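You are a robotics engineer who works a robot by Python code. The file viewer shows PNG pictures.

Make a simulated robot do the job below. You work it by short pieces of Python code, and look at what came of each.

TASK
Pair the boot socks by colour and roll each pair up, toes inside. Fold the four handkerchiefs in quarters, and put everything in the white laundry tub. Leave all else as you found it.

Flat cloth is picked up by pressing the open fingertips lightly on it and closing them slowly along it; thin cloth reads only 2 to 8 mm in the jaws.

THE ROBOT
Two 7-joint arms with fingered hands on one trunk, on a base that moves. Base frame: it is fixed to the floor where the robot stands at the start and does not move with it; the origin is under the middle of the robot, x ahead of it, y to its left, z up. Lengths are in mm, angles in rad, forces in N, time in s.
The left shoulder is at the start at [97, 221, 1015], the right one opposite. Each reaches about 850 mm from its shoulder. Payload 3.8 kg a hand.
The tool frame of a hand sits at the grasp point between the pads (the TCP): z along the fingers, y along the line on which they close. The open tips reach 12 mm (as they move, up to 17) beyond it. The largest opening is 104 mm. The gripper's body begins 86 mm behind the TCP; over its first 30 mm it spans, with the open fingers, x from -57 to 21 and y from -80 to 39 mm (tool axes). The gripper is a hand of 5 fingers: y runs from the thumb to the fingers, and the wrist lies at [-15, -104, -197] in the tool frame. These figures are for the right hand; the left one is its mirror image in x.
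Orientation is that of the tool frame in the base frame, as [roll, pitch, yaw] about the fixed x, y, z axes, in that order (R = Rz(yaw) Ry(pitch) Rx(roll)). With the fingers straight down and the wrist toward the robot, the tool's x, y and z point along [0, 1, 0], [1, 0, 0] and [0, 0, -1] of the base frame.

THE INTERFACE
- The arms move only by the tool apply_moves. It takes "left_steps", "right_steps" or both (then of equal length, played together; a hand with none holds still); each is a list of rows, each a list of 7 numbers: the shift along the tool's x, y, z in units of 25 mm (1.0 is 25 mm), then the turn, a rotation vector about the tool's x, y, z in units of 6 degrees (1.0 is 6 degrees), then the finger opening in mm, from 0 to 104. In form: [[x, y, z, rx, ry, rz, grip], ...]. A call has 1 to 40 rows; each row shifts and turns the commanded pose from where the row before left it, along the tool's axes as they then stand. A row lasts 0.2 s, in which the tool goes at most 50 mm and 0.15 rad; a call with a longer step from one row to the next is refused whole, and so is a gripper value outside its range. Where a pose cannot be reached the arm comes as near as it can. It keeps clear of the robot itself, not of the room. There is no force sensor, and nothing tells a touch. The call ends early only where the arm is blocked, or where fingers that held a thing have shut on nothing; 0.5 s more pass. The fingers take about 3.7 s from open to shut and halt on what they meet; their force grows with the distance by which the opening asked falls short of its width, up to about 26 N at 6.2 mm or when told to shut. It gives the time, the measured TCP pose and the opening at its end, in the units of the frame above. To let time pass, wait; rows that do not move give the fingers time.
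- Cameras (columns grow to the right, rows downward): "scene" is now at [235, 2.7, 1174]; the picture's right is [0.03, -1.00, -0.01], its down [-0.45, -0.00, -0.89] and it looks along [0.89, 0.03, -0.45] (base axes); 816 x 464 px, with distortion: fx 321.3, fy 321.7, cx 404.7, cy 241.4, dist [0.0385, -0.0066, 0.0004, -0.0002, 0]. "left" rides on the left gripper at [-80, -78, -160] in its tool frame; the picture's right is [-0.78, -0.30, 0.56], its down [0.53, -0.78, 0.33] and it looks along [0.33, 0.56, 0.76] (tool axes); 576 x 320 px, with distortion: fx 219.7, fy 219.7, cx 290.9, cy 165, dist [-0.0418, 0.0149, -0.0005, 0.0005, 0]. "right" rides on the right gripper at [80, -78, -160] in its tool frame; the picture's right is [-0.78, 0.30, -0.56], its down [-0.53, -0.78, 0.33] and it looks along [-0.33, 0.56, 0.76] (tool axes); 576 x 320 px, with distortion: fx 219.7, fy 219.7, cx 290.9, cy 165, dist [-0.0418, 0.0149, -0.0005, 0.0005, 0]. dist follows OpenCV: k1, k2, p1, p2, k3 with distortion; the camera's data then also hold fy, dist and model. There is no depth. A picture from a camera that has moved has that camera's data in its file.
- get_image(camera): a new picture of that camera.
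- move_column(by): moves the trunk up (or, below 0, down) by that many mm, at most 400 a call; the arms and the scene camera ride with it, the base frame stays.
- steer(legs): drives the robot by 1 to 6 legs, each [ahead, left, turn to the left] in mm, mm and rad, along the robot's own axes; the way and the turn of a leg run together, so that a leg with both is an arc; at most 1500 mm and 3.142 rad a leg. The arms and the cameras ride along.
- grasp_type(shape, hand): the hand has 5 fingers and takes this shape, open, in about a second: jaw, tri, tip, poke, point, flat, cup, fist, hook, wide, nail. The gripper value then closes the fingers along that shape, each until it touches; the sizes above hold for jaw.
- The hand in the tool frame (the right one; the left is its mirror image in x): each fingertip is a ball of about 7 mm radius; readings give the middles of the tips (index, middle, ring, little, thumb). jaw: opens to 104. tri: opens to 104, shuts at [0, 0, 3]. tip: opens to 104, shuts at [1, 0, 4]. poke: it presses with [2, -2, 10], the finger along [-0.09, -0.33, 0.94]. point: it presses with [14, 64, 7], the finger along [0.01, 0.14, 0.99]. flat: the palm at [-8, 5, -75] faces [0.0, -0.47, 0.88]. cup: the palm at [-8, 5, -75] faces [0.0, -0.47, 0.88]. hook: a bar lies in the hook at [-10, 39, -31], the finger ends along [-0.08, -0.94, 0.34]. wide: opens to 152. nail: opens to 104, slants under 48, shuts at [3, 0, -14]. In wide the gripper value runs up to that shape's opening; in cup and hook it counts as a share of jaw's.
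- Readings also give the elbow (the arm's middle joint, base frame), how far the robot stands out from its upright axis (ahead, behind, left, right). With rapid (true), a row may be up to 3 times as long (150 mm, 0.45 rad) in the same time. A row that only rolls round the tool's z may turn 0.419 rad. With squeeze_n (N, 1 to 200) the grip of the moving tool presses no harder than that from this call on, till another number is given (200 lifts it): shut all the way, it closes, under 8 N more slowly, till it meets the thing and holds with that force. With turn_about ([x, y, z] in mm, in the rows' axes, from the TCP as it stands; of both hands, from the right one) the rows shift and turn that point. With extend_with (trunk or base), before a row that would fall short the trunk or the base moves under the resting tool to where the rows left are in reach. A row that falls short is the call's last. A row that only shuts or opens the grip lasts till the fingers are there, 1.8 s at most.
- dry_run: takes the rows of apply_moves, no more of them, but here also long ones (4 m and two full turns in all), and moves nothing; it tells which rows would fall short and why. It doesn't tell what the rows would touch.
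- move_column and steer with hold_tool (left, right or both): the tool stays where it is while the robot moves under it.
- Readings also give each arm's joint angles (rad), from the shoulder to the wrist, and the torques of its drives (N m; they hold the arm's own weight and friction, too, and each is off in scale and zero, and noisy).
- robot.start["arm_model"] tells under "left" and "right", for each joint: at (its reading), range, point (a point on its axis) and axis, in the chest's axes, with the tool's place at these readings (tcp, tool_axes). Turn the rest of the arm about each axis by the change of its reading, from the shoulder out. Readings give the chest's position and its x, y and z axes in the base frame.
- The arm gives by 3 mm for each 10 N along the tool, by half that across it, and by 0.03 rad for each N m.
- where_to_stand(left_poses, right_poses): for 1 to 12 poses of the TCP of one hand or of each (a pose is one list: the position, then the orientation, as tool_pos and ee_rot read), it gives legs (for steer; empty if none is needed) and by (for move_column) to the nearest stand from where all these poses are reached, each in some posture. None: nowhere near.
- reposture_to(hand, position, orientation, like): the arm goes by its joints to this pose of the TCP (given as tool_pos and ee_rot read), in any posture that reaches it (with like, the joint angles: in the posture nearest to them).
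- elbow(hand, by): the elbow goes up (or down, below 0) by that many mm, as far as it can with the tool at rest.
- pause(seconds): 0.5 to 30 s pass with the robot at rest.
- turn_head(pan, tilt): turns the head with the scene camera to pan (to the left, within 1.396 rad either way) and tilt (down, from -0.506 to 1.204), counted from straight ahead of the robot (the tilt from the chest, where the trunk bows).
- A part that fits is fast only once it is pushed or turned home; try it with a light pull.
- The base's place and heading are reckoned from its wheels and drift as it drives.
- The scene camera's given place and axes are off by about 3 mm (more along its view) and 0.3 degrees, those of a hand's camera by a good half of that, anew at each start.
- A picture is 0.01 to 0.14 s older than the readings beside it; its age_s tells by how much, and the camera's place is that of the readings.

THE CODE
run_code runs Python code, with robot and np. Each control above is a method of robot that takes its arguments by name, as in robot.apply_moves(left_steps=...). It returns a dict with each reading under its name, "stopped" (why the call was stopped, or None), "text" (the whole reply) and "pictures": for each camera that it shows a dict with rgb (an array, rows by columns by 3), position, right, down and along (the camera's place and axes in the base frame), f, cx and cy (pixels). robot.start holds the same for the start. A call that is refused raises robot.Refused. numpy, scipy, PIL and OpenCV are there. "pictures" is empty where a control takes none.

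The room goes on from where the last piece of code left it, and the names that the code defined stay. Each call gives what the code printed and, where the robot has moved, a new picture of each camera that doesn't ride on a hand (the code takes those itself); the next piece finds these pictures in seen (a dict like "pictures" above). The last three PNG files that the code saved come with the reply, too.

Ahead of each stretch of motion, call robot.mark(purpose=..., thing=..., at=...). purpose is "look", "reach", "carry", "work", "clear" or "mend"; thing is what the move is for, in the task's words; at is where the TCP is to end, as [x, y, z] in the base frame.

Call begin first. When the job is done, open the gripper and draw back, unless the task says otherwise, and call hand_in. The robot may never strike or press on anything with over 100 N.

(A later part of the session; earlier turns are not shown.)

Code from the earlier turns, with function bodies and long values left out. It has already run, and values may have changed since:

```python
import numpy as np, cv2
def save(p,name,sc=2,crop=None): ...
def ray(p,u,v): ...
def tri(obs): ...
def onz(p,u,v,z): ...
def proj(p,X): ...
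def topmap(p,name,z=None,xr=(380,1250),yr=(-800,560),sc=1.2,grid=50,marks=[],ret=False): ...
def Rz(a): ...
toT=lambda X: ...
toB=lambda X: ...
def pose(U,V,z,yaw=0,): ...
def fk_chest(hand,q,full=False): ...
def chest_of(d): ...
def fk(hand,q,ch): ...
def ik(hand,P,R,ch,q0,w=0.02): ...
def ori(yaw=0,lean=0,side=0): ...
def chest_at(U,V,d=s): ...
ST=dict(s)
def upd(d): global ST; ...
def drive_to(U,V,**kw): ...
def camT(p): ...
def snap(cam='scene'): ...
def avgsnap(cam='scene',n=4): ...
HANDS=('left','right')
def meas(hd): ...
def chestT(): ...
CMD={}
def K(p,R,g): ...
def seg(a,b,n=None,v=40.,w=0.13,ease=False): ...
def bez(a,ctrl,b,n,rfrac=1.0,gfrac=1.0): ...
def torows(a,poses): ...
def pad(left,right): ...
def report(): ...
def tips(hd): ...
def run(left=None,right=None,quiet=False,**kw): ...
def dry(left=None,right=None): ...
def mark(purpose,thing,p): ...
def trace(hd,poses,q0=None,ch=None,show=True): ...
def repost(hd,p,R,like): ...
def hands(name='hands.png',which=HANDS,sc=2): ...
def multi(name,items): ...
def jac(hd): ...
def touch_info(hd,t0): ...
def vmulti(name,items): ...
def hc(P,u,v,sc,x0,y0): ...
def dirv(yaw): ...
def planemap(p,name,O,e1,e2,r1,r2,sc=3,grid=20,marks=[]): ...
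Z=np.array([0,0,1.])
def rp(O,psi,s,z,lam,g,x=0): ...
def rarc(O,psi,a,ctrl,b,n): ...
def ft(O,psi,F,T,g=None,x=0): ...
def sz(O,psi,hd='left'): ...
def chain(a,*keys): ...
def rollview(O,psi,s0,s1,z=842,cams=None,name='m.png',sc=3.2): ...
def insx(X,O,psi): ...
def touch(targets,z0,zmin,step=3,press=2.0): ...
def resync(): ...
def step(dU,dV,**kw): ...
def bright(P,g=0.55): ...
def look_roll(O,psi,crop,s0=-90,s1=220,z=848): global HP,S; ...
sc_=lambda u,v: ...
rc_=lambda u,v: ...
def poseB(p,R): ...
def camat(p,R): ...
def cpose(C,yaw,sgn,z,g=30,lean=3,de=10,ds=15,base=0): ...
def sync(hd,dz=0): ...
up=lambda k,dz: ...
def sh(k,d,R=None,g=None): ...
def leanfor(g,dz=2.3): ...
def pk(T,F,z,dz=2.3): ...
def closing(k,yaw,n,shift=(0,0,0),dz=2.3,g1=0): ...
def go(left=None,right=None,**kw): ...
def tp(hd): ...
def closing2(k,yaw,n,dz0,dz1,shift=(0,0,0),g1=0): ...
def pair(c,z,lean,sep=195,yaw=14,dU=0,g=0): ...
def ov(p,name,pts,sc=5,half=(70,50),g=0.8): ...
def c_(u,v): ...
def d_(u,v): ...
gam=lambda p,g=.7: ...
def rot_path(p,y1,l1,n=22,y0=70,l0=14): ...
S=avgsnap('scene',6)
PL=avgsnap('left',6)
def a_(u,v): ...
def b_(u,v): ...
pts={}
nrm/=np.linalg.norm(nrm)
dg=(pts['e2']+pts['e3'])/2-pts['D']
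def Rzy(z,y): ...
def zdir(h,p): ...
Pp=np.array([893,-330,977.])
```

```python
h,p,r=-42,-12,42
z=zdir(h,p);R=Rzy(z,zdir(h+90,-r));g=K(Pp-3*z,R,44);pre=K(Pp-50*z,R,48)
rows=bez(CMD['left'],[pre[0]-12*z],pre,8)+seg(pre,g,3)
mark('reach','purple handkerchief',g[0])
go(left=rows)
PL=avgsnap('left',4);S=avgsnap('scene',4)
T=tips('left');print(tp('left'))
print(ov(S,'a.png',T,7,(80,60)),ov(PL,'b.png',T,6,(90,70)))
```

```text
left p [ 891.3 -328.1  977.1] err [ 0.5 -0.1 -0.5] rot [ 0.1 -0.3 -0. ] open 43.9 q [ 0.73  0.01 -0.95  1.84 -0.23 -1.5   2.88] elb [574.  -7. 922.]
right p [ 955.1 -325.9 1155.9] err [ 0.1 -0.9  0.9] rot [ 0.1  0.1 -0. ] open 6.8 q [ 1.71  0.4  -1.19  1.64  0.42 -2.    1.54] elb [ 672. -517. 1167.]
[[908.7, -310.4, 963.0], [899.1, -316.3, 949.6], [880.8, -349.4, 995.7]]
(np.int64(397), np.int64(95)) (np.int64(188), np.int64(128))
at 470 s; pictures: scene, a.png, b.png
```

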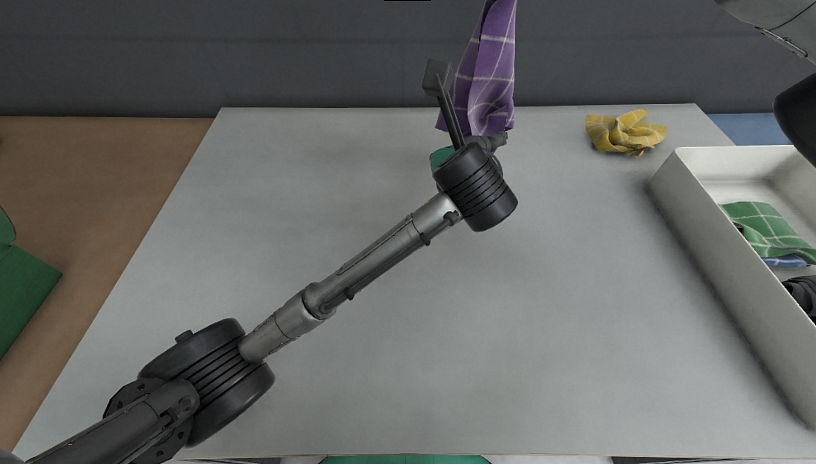

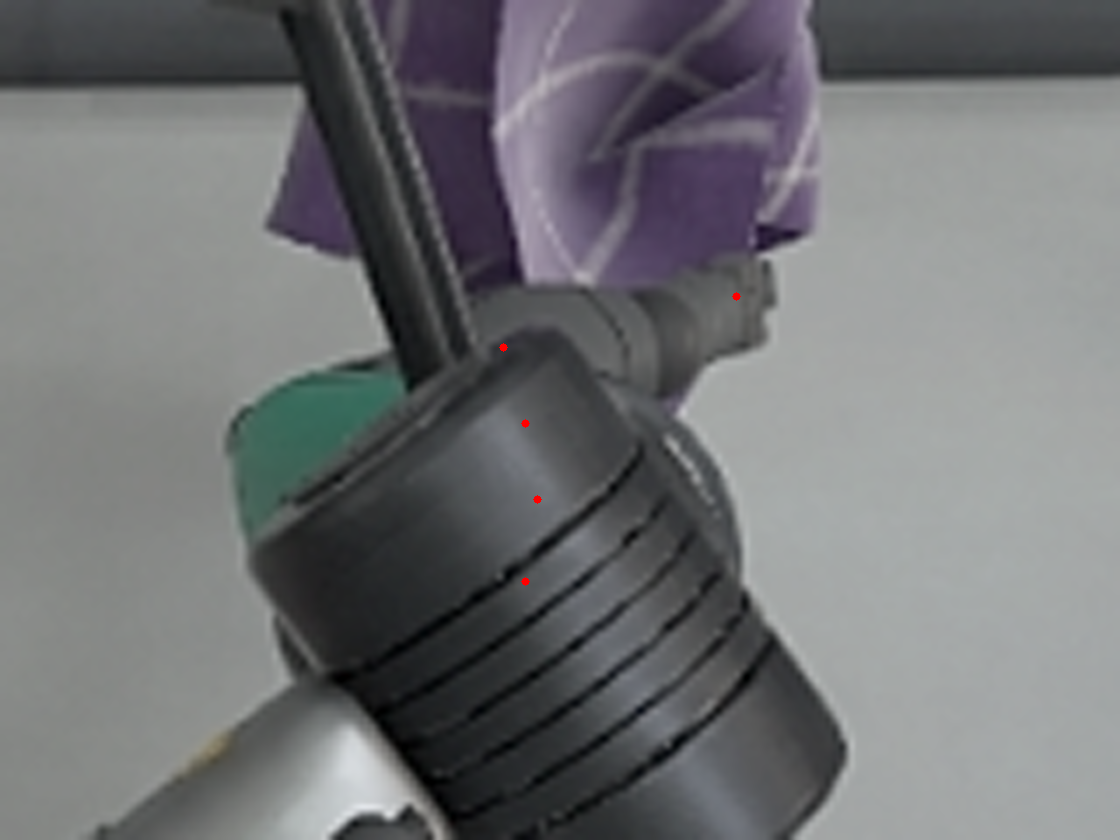

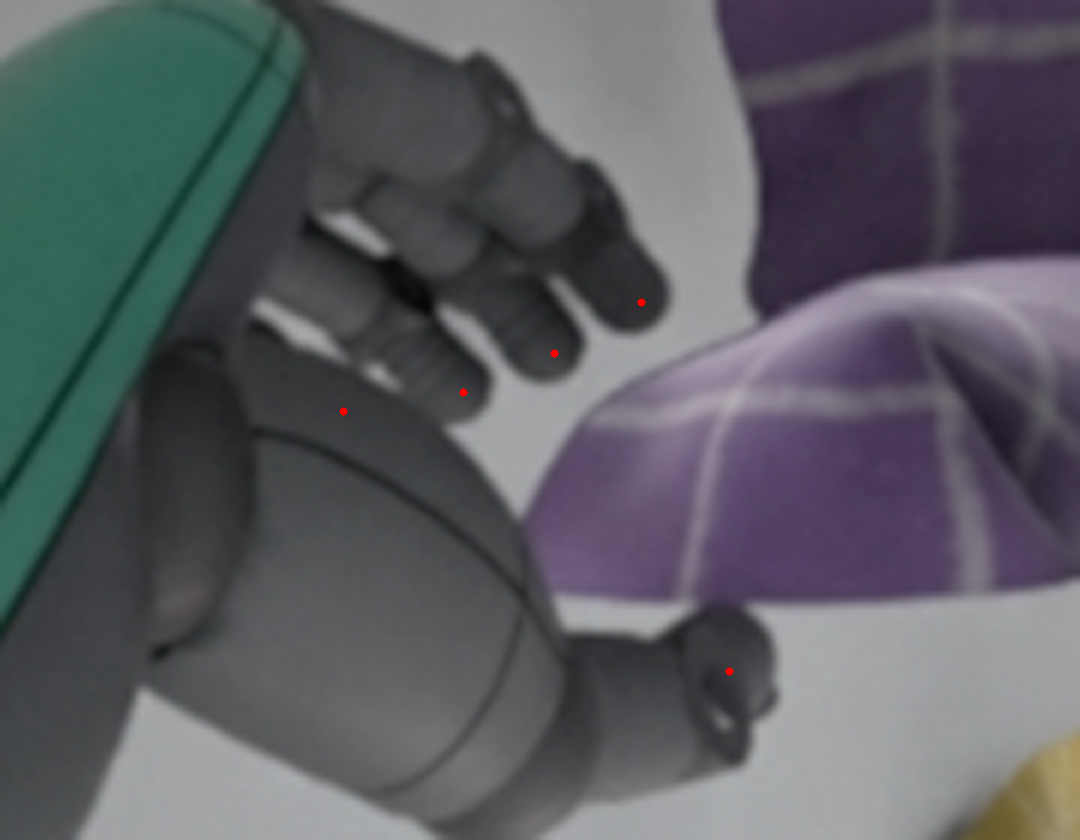

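```python
g=CMD['left'];r0=CMD['right']
rows=seg(g,K(g[0],g[1],0),7)+[K(g[0],g[1],0)]*2
run(left=rows,quiet=True);print(ST['left_opening'])
l0=CMD['left']
r1=K((940,-330,1125),ori(-45,24,5),0)
d0=l0[0]-r0[0];d1=205*dirv(112);n=16
Rl=seg(l0,K(l0[0],ori(5,12,-5),0),n);Rr=seg(r0,r1,n);Lr=[]
for i in range(n):
    t=(i+1)/n;om=np.arccos(d0@d1/np.linalg.norm(d0)/205)
    u=(np.sin((1-t)*om)*d0/np.linalg.norm(d0)+np.sin(t*om)*d1/205)/np.sin(om)
    Lr.append(K(Rr[i][0]+u*(np.linalg.norm(d0)+(205-np.linalg.norm(d0))*t),Rl[i][1],0))
o=trace('left',Lr[3::4])
mark('work','purple handkerchief',Lr[-1][0])
go(left=Lr,right=Rr)
P=hands('hands.png',HANDS,2);S=avgsnap('scene');save(S,'a.png',3,(280,0,620,280))
```

```text
0.0
[ 867. -265.  986.] e 0 0 q [ 0.81  0.27 -0.93  2.08  0.02 -1.62  2.46] margin 0.39 elbow [590.  67. 941.]
[ 853. -207. 1016.] e 0 0 q [ 0.96  0.45 -0.87  2.2   0.3  -1.72  2.04] margin 0.29 elbow [609. 121. 984.]
[ 852. -163. 1065.] e 0 0 q [ 1.17  0.54 -0.83  2.18  0.54 -1.81  1.59] margin 0.2 elbow [ 632.  145. 1040.]
[ 863. -140. 1125.] e 0 0 q [ 1.43  0.53 -0.85  2.04  0.71 -1.88  1.12] margin 0.13 elbow [ 656.  140. 1103.]
left p [ 863.1 -140.2 1123.7] err [-0.1 -0.2 -1.3] rot [-0.1 -0.3 -0.1] open 0.0 q [ 1.44  0.54 -0.87  2.05  0.72 -1.86  1.14] elb [ 654.  145. 1107.]
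right p [ 939.5 -329.2 1126. ] err [-0.5  0.8  1. ] rot [ 0.3 -0.2  0.1] open 6.5 q [ 1.82  0.44 -1.4   1.68  0.6  -2.01  1.67] elb [ 667. -526. 1193.]
at 480 s; pictures: scene, hands.png, a.png
```

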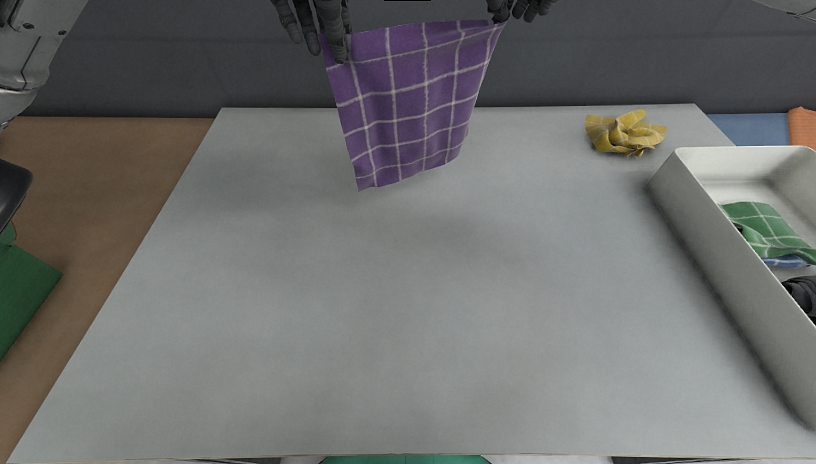

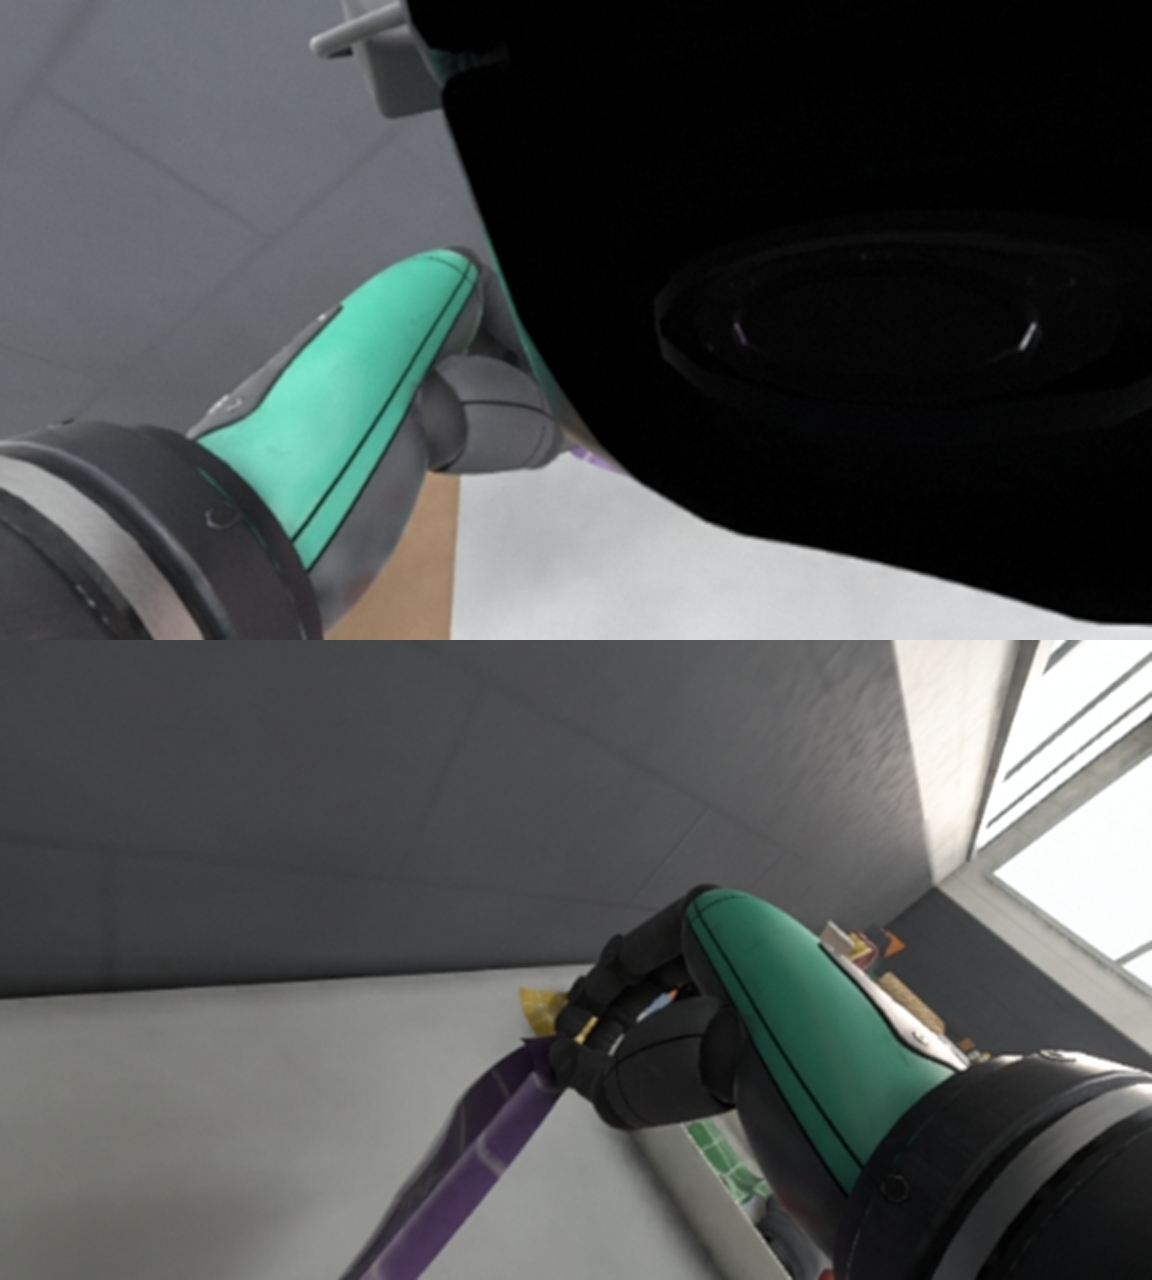

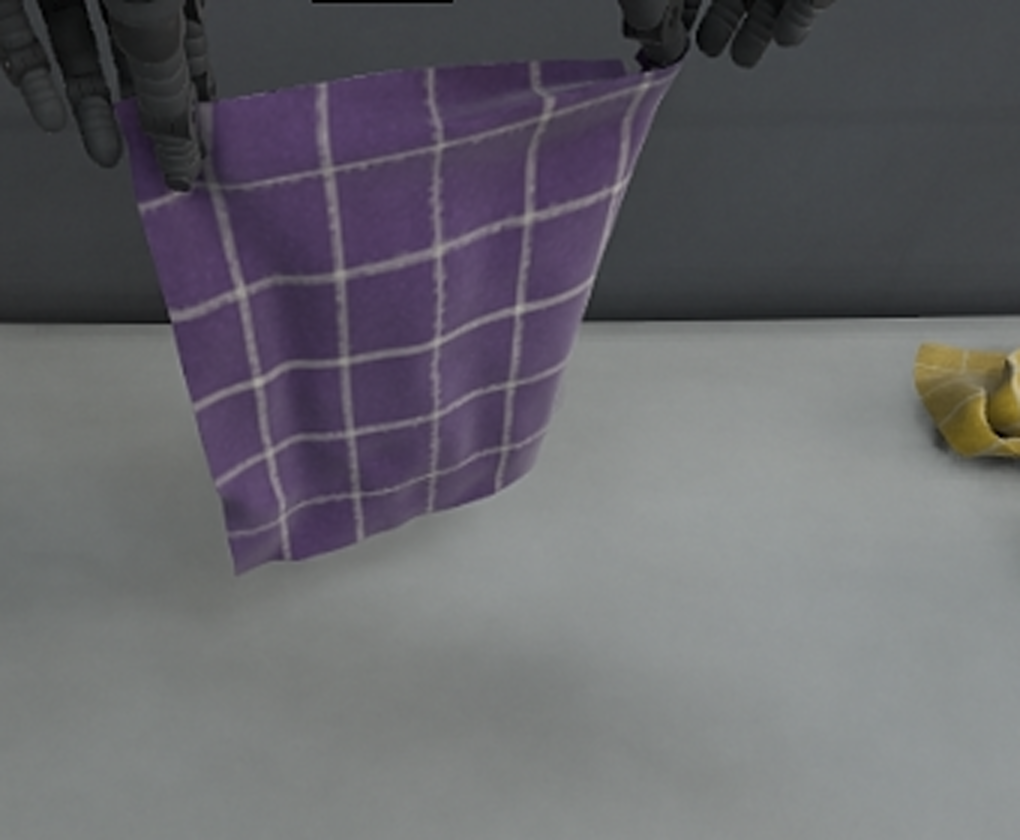

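```python
def balls(hd,k):
    s=1 if hd=='right' else -1
    B=[((80*s,-78,-165),32),((-15*s,-104,-197),52),((-15*s,-70,-140),42),((-17*s,-15,-95),42),((30*s,-85,-160),20),((-15*s,20,-45),35)]
    return [(k[0]+k[1]@np.array(c,float),r) for c,r in B]
def clr(kl,kr):
    return min((np.linalg.norm(a-b)-r1-r2,i,j) for i,(a,r1) in enumerate(balls('left',kl)) for j,(b,r2) in enumerate(balls('right',kr)))
print(clr(CMD['left'],CMD['right']))
def duo(c,z,hd,sep,yl,yr,ll,lr,dzl=0,sl=0,sr=0):
    d=dirv(hd)*sep/2;c=np.array([c[0],c[1],z],float)
    return K(c+d+Z*dzl,ori(yl,ll,sl),0),K(c-d,ori(yr,lr,sr),0)
for args in [((960,-235),1060,105,207,-20,-35,15,20),((900,-230),960,100,207,-22,-30,25,22),((775,-220),850,95,207,-25,-25,35,25),((775,-220),850,95,207,-25,-15,35,25),((775,-220),850,95,207,-25,-35,35,10)]:
    print(args,clr(*duo(*args)))
```

```text
(np.float64(-41.54837284993862), 0, 1)
((960, -235), 1060, 105, 207, -20, -35, 15, 20) (np.float64(12.215150166840615), 0, 1)
((900, -230), 960, 100, 207, -22, -30, 25, 22) (np.float64(36.69852844432653), 0, 1)
((775, -220), 850, 95, 207, -25, -25, 35, 25) (np.float64(55.043869149424125), 3, 0)
((775, -220), 850, 95, 207, -25, -15, 35, 25) (np.float64(57.50924837545645), 0, 0)
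((775, -220), 850, 95, 207, -25, -35, 35, 10) (np.float64(74.74660722135812), 5, 0)
at 480 s; pictures: none, as the robot has not moved
```

```python
l0,r0=CMD['left'],CMD['right']
keys=[(duo((920,-235),1120,109,206,-20,-40,14,22,0,-3,4),4),
      (duo((1025,-225),1075,99,208,-22,-32,18,22),5),
      (duo((1020,-222),1042,97,208,-22,-30,20,22),2),
      (duo((965,-220),990,95,209,-22,-28,24,22),3),
      (duo((885,-218),925,94,209,-23,-26,28,24),4),
      (duo((820,-216),878,93,209,-24,-25,32,25),3),
      (duo((775,-215),853,92,209,-24,-25,35,26,2),3)]
Lr=chain(l0,*[(k[0],n) for k,n in keys]);Rr=chain(r0,*[(k[1],n) for k,n in keys]);print(len(Lr),len(Rr))
print([round(clr(a,b)[0]) for a,b in zip(Lr,Rr)])
mark('work','purple handkerchief',Lr[-1][0])
go(left=Lr,right=Rr)
P=hands('hands.png',HANDS,2);S=avgsnap('scene');save(S,'a.png',3,(250,90,600,320))
```

```text
24 24
[-31, -18, -3, 12, 13, 14, 16, 18, 21, 24, 28, 32, 35, 39, 42, 44, 45, 45, 47, 48, 49, 50, 50, 50]
left p [ 772.4 -112.1  854. ] err [ 1.  -1.5 -1. ] rot [-0.1 -0.  -0.3] open 0.0 q [ 0.13  1.05 -0.74  2.39 -0.42 -0.67  1.22] elb [418. 257. 991.]
right p [ 778.7 -316.9  853.7] err [0.1 2.6 0.7] rot [0.4 0.  0.1] open 6.1 q [ 1.35  0.62 -1.84  2.25  0.08 -1.97  2.02] elb [ 627. -577. 1058.]
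at 486 s; pictures: scene, hands.png, a.png
```

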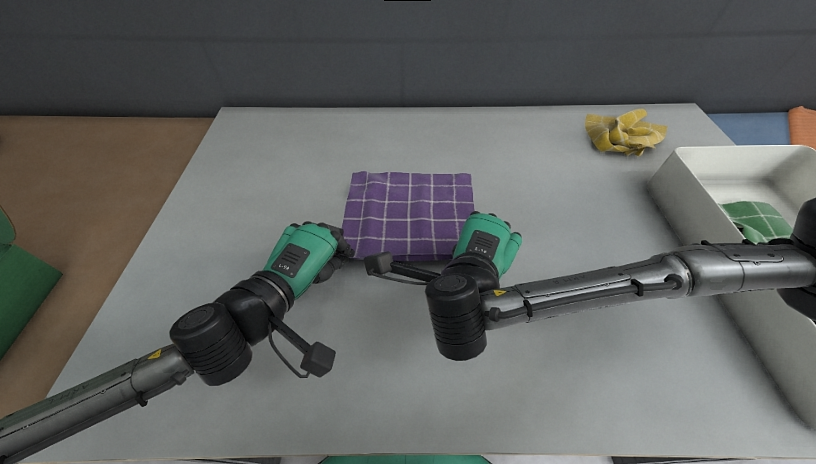

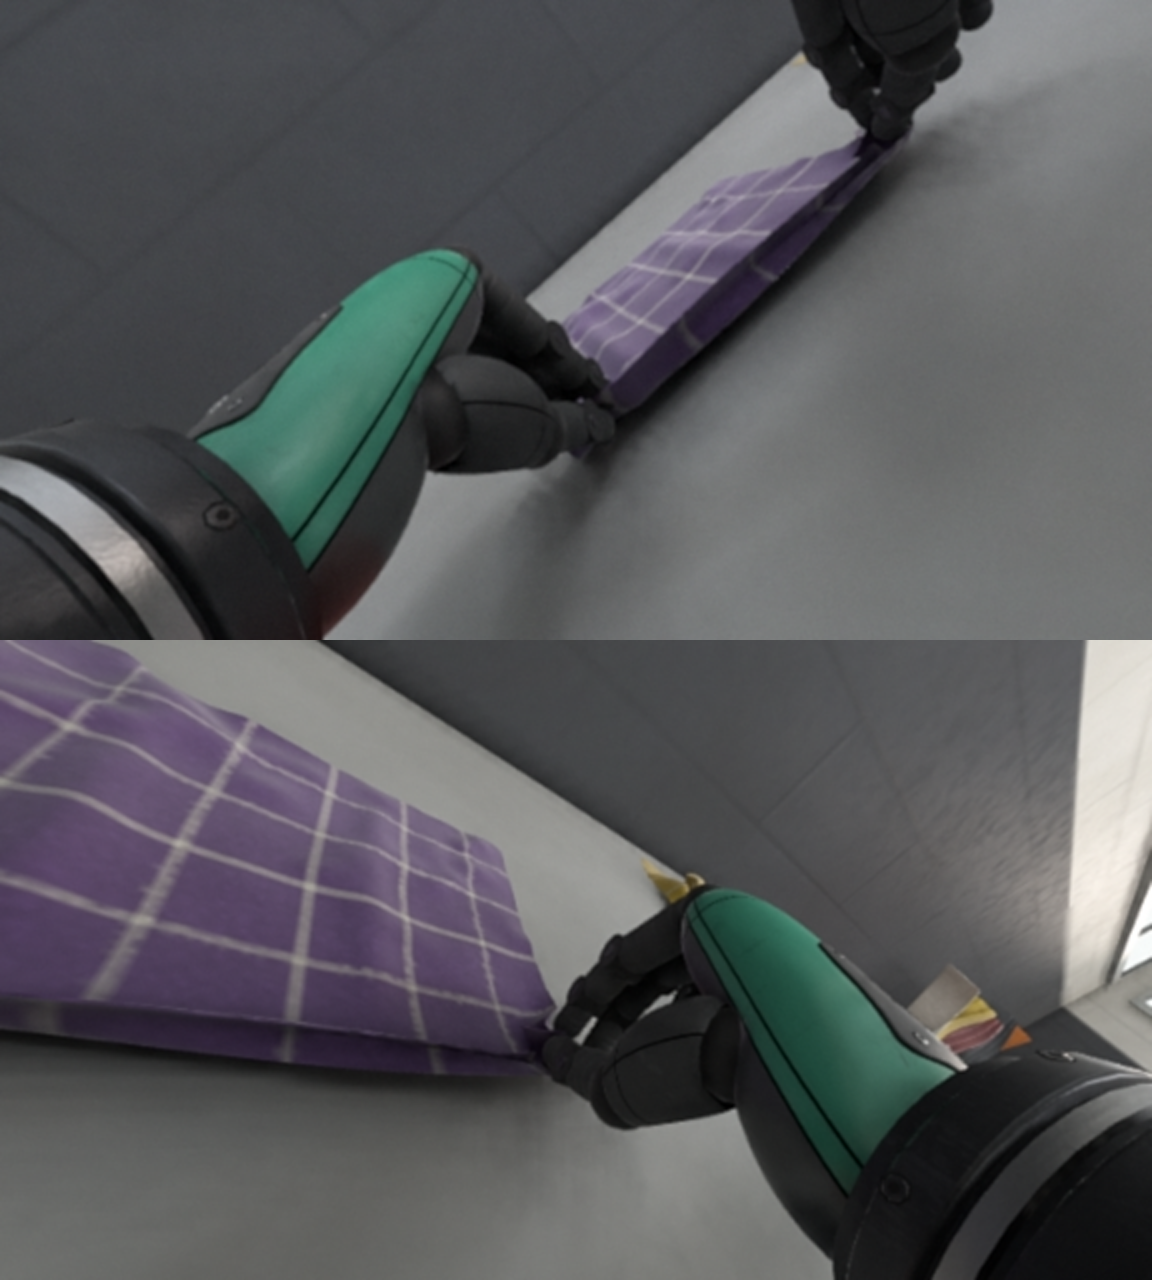

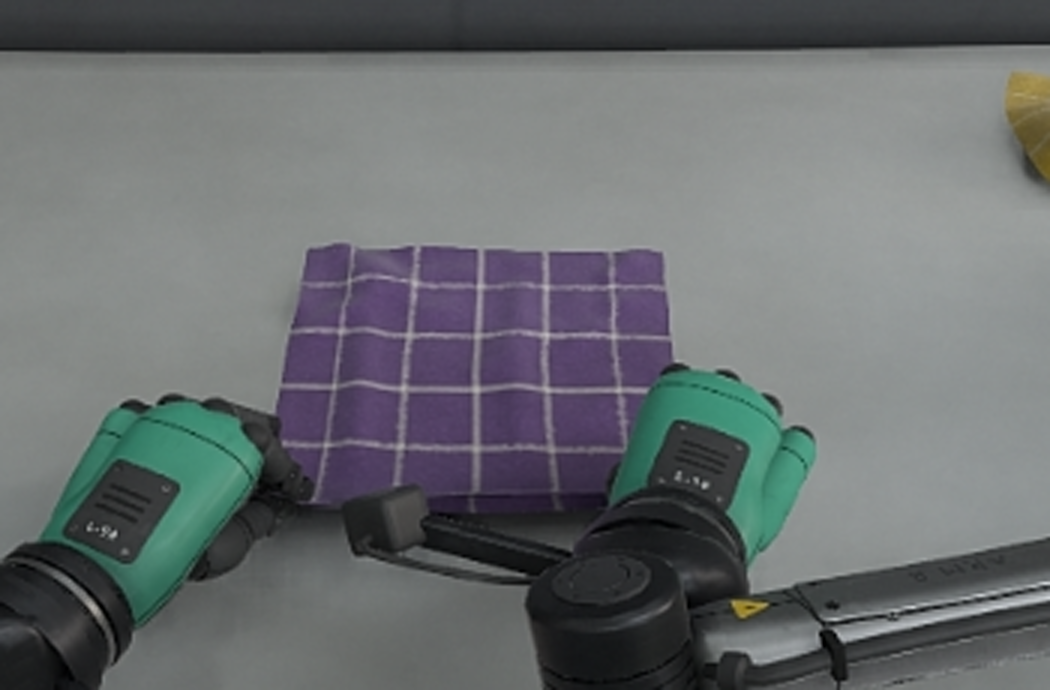

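```python
l0,r0=CMD['left'],CMD['right']
keys=[(duo((768,-215),882,92,205,-24,-25,40,28,2),3)]
Lr=chain(l0,*[(k[0],n) for k,n in keys]);Rr=chain(r0,*[(k[1],n) for k,n in keys])
mark('work','purple handkerchief',Lr[-1][0])
go(left=Lr,right=Rr)
P=hands('hands.png',HANDS,2);S=avgsnap('scene');save(S,'a.png',3,(250,90,600,320))
```

```text
left p [ 765.8 -112.7  882.8] err [ 1.4 -0.1 -1.2] rot [-0.   0.1 -0.3] open 0.0 q [ 0.05  1.07 -0.68  2.45 -0.55 -0.66  1.31] elb [407. 262. 998.]
right p [ 771.1 -315.9  882.5] err [-0.4  1.6  0.5] rot [ 0.5 -0.1  0.2] open 5.4 q [ 1.64  0.53 -2.05  2.31  0.31 -2.    2.24] elb [ 656. -555. 1127.]
at 487 s; pictures: scene, hands.png, a.png
```

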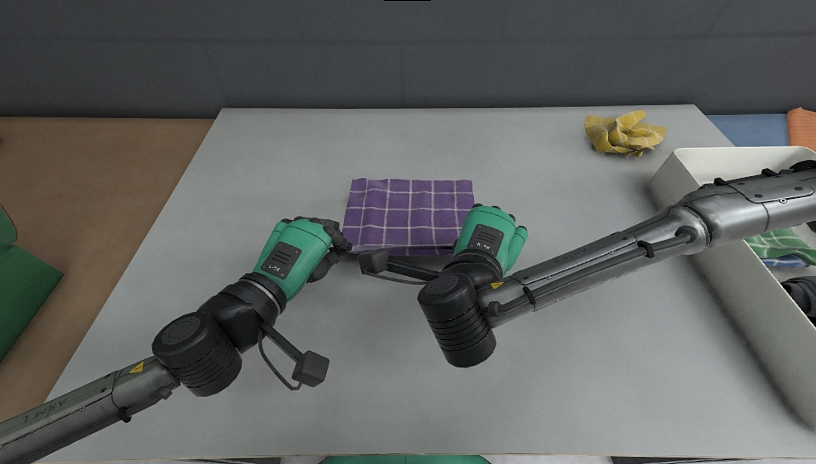

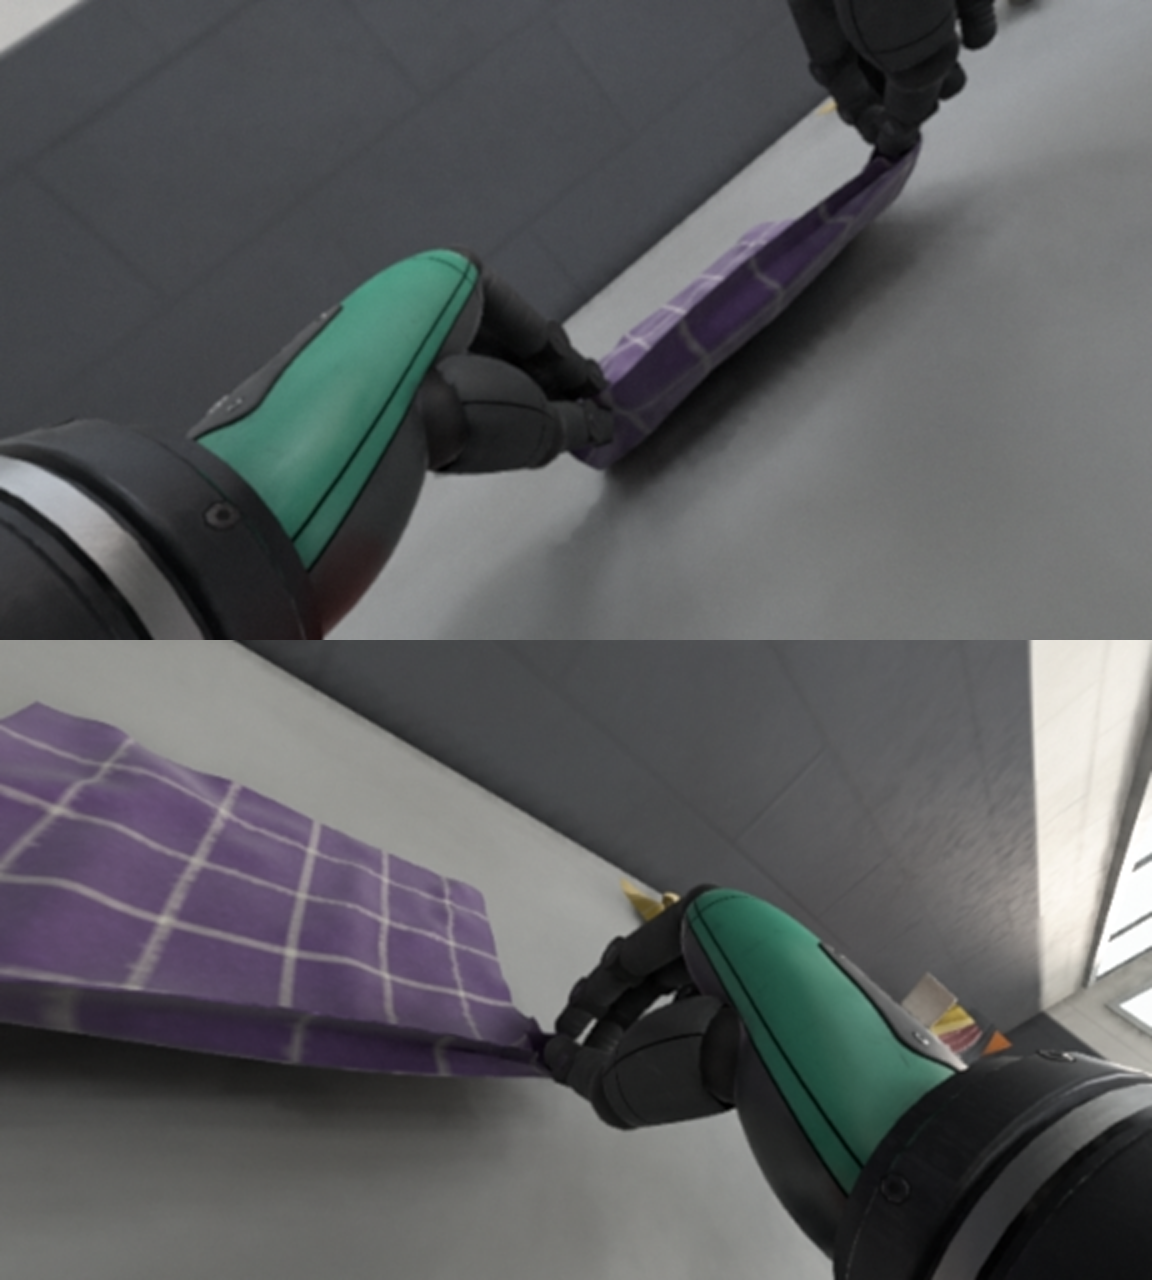

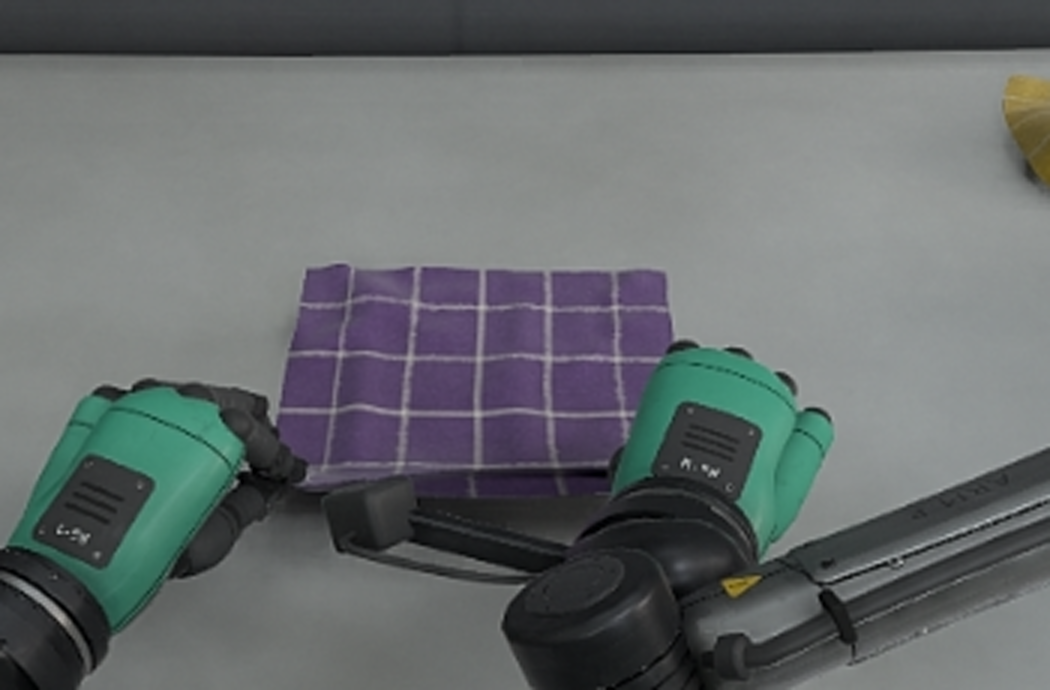

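```python
l0,r0=CMD['left'],CMD['right']
def G(p,g):return K(p[0][0],p[0][1],g),K(p[1][0],p[1][1],g)
keys=[(duo((752,-215),846,92,209,-24,-22,26,20,4),4),
      (G(duo((745,-215),845,92,211,-24,-18,10,8,4),32),6),
      (G(duo((722,-215),844,92,217,-24,-14,0,0,4),34),3),
      (G(duo((730,-215),890,92,225,-22,-8,0,0,4),40),3)]
Lr=chain(l0,*[(k[0],n) for k,n in keys]);Rr=chain(r0,*[(k[1],n) for k,n in keys]);print(len(Lr),len(Rr))
e=G(duo((815,-215),915,90,240,-16,16,0,0,4),56)
Lr+=seg(Lr[-1],e[0],5);Rr+=seg(Rr[-1],e[1],5)
print([round(clr(a,b)[0]) for a,b in zip(Lr,Rr)])
mark('clear','purple handkerchief',Lr[-1][0])
go(left=Lr,right=Rr)
P=hands('hands.png',HANDS,2);S=avgsnap('scene');save(S,'a.png',3,(250,90,600,320))
```

```text
16 16
[51, 48, 46, 43, 42, 41, 39, 38, 36, 35, 34, 33, 32, 33, 34, 36, 39, 43, 49, 57, 65]
left p [815.9 -95.1 918.1] err [ 0.9 -0.1 -0.9] rot [-0.1 -0.4 -0.2] open 54.4 q [ 0.81  0.79 -0.75  2.22  0.68 -1.5   0.73] elb [551. 208. 997.]
right p [ 814.5 -335.4  913.8] err [-0.5 -0.4 -1.2] rot [ 0.4 -0.3 -0.1] open 54.7 q [ 1.88  1.03 -1.9   2.22  0.95 -1.01  1.12] elb [ 565. -665. 1176.]
at 493 s; pictures: scene, hands.png, a.png
```

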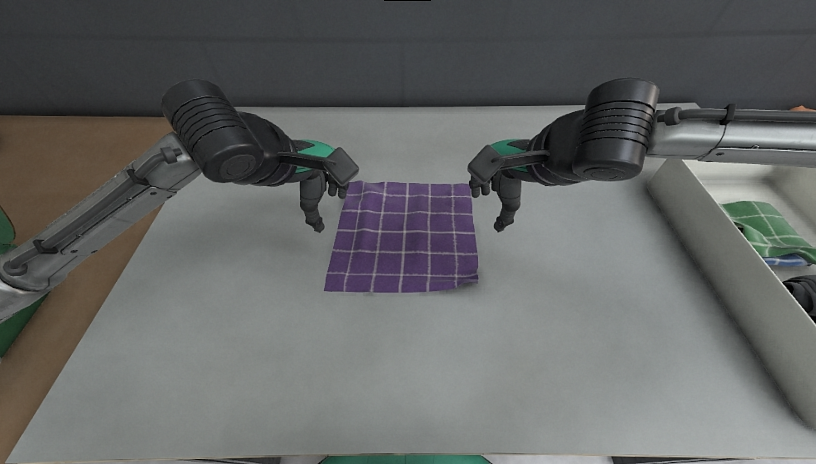

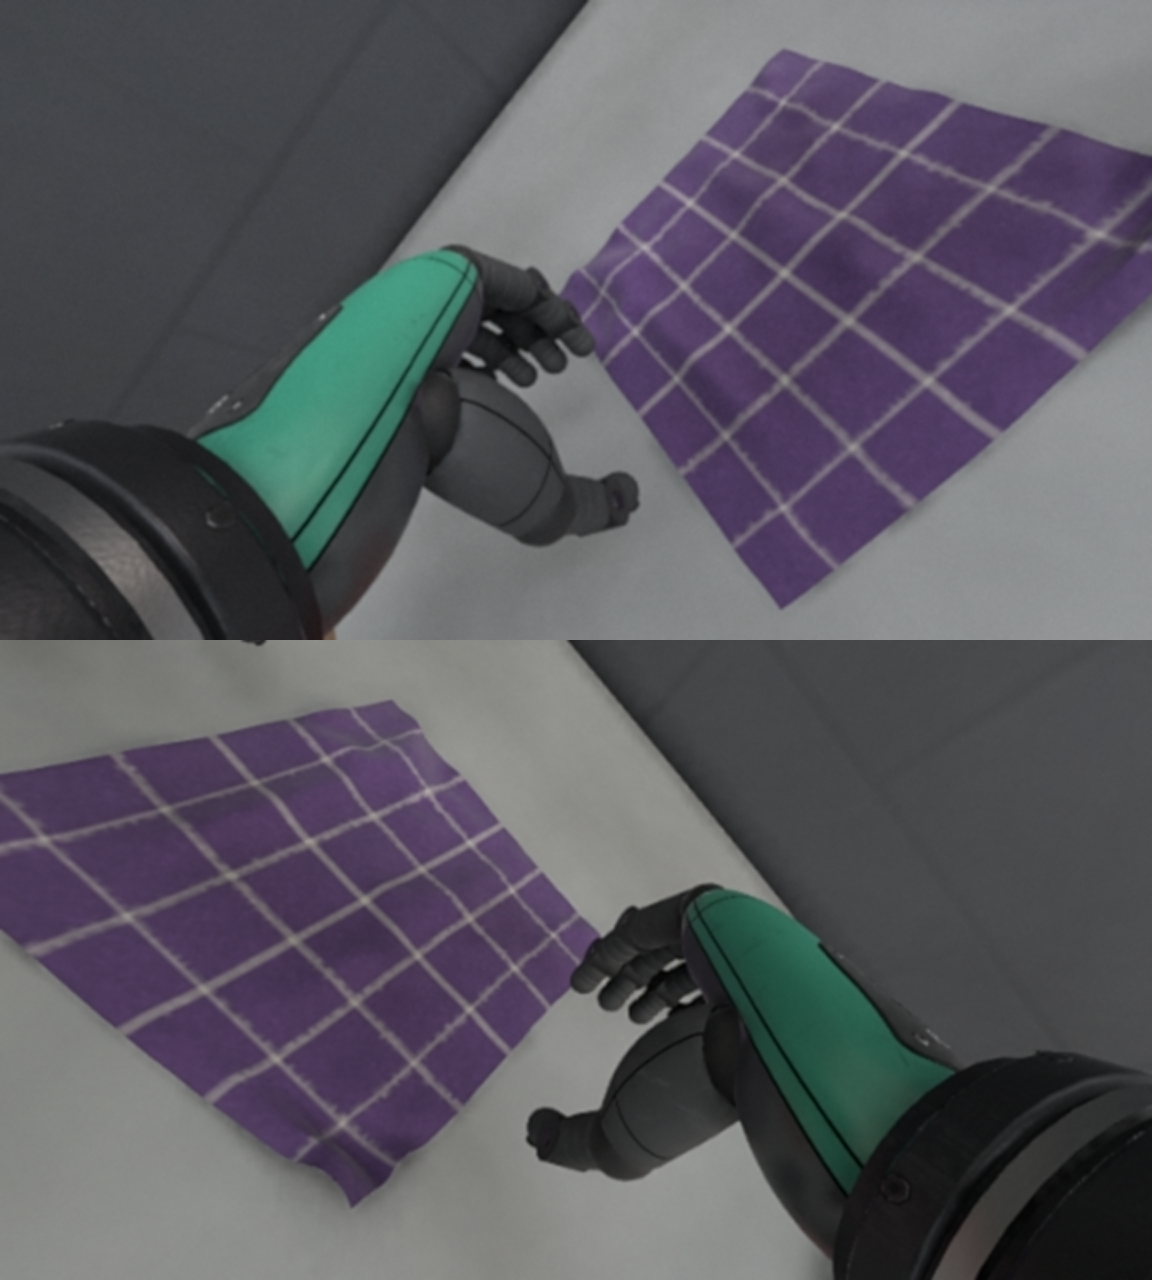

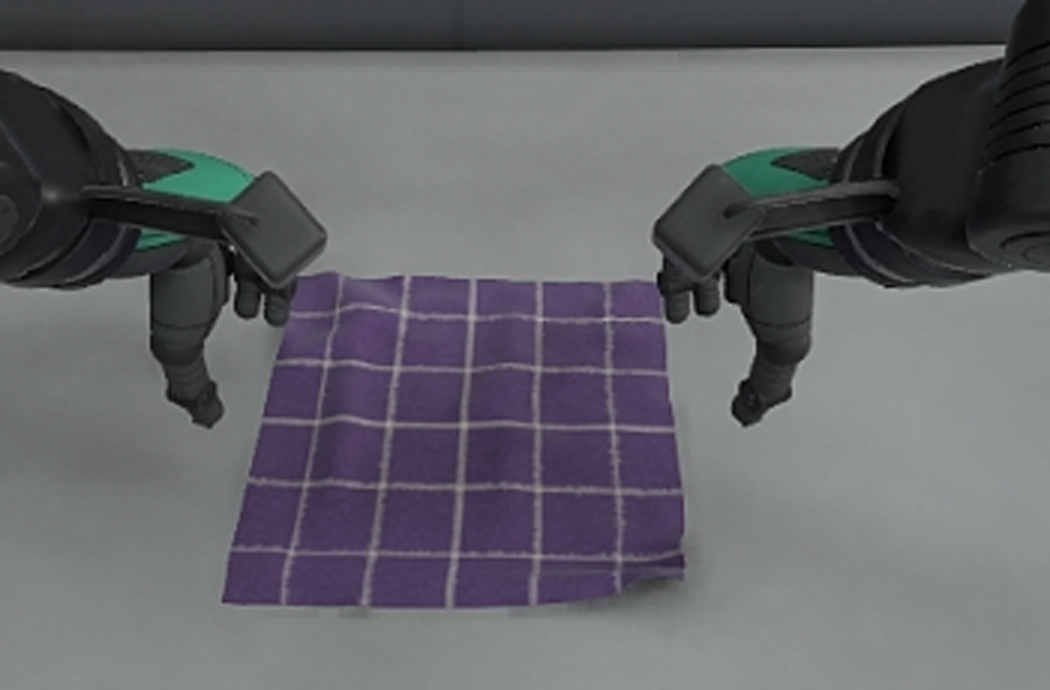

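```python
topmap(P['left'],'a.png',829,(690,980),(-370,-60),3.2,20)
topmap(P['right'],'b.png',829,(690,980),(-370,-60),3.2,20)
```

```text
at 493 s; pictures: a.png, b.png
```

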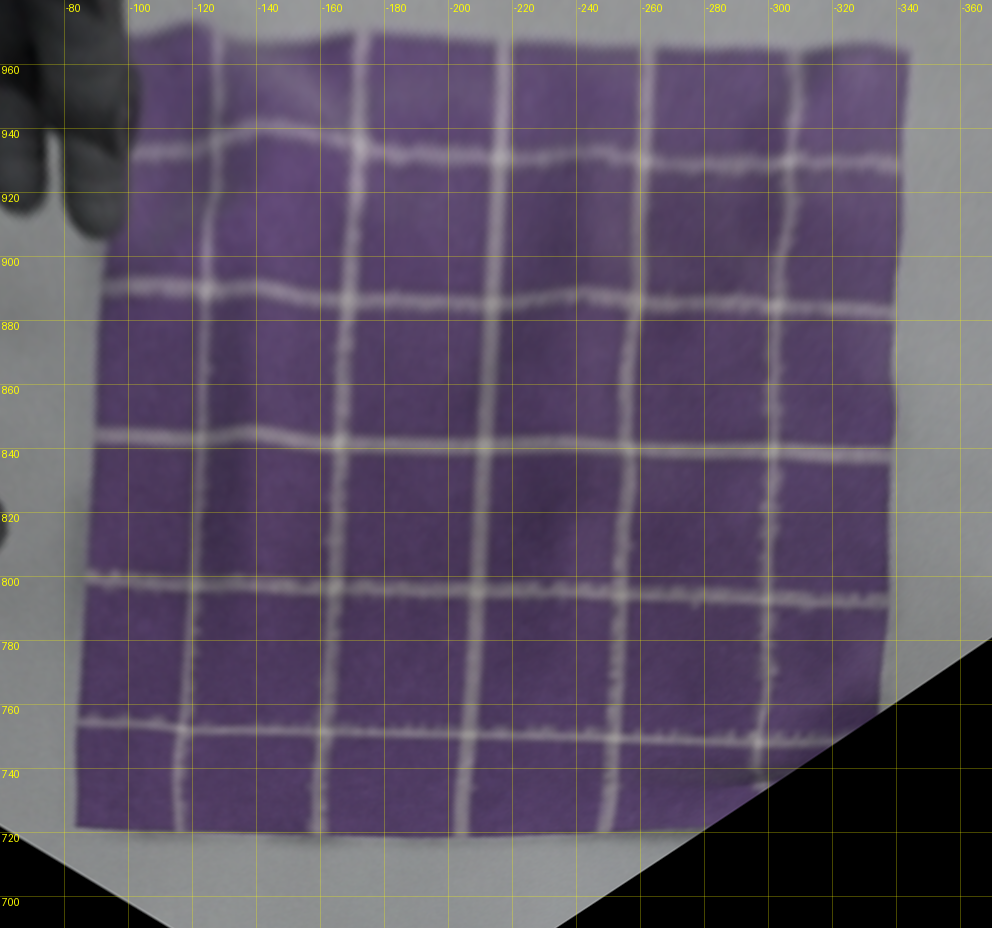

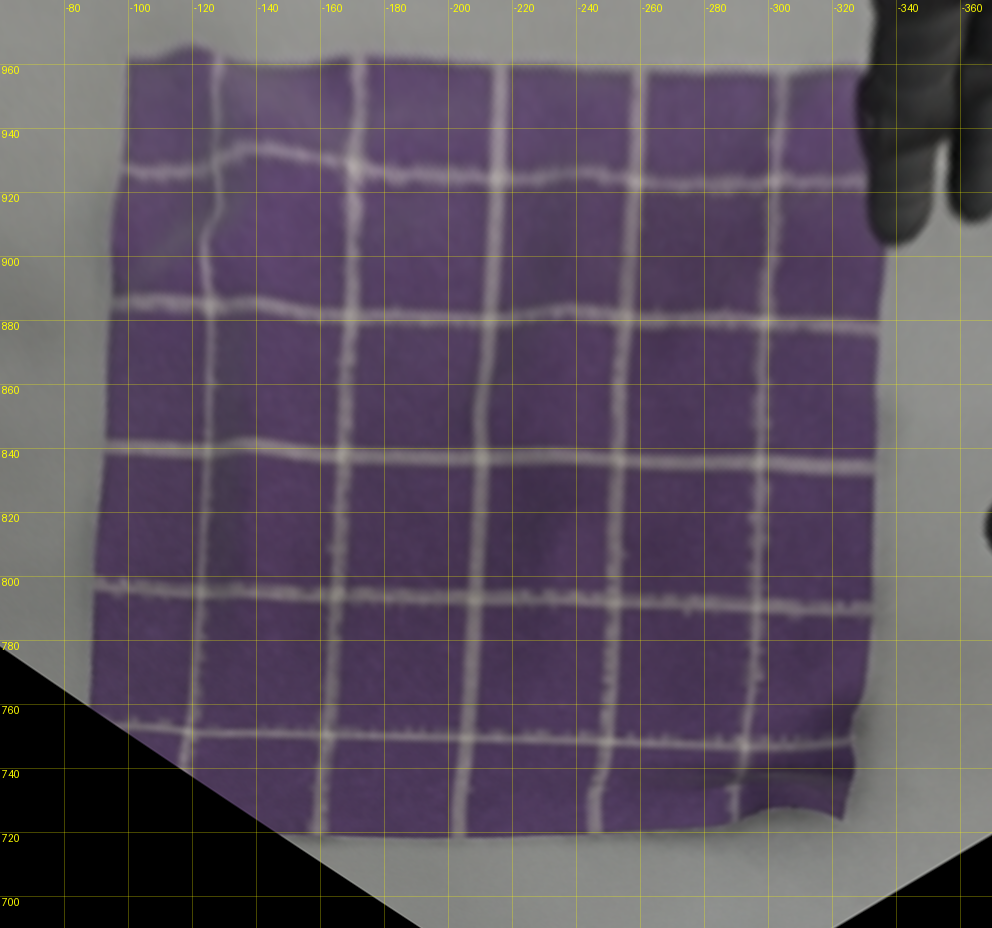

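```python
l0,r0=CMD['left'],CMD['right']
gl=K((844,-120,838.5),ori(-15,leanfor(55,.5)),55);gr=K((837,-309,833.5),ori(13,leanfor(55,-.8)),55)
Lr=bez(l0,[(842,-118,890)],up(gl,12),4)+seg(up(gl,12),gl,2);Rr=bez(r0,[(835,-311,885)],up(gr,12),4)+seg(up(gr,12),gr,2)
print(clr(gl,gr))
mark('reach','purple handkerchief',gl[0])
Lr+=closing2(gl,-15,6,.5,.85,g1=28);Rr+=closing2(gr,13,6,-.8,-.25,g1=28)
go(left=Lr,right=Rr)
P=hands('hands.png',HANDS,2);S=avgsnap('scene');save(S,'a.png',3,(250,90,600,320));print(tp('left'),tp('right'))
```

```text
(np.float64(7.505340178104504), 0, 0)
left p [ 846.6 -120.4  841. ] err [ 2.6 -0.4  2.5] rot [-0.4 -0.5  0.2] open 28.4 q [ 0.74  0.68 -0.87  2.02  0.48 -1.32  0.74] elb [551. 180. 968.]
right p [ 837.9 -306.9  836.5] err [0.9 2.1 3. ] rot [ 0.3 -0.4  0.2] open 29.9 q [ 1.71  0.84 -1.95  2.04  0.74 -0.96  1.31] elb [ 608. -627. 1145.]
[[863.4, -131.3, 838.6], [869.0, -115.4, 838.2], [834.9, -118.5, 840.6]] [[853.5, -296.7, 834.8], [860.4, -312.6, 834.9], [825.6, -308.8, 837.1]]
at 496 s; pictures: scene, hands.png, a.png
```

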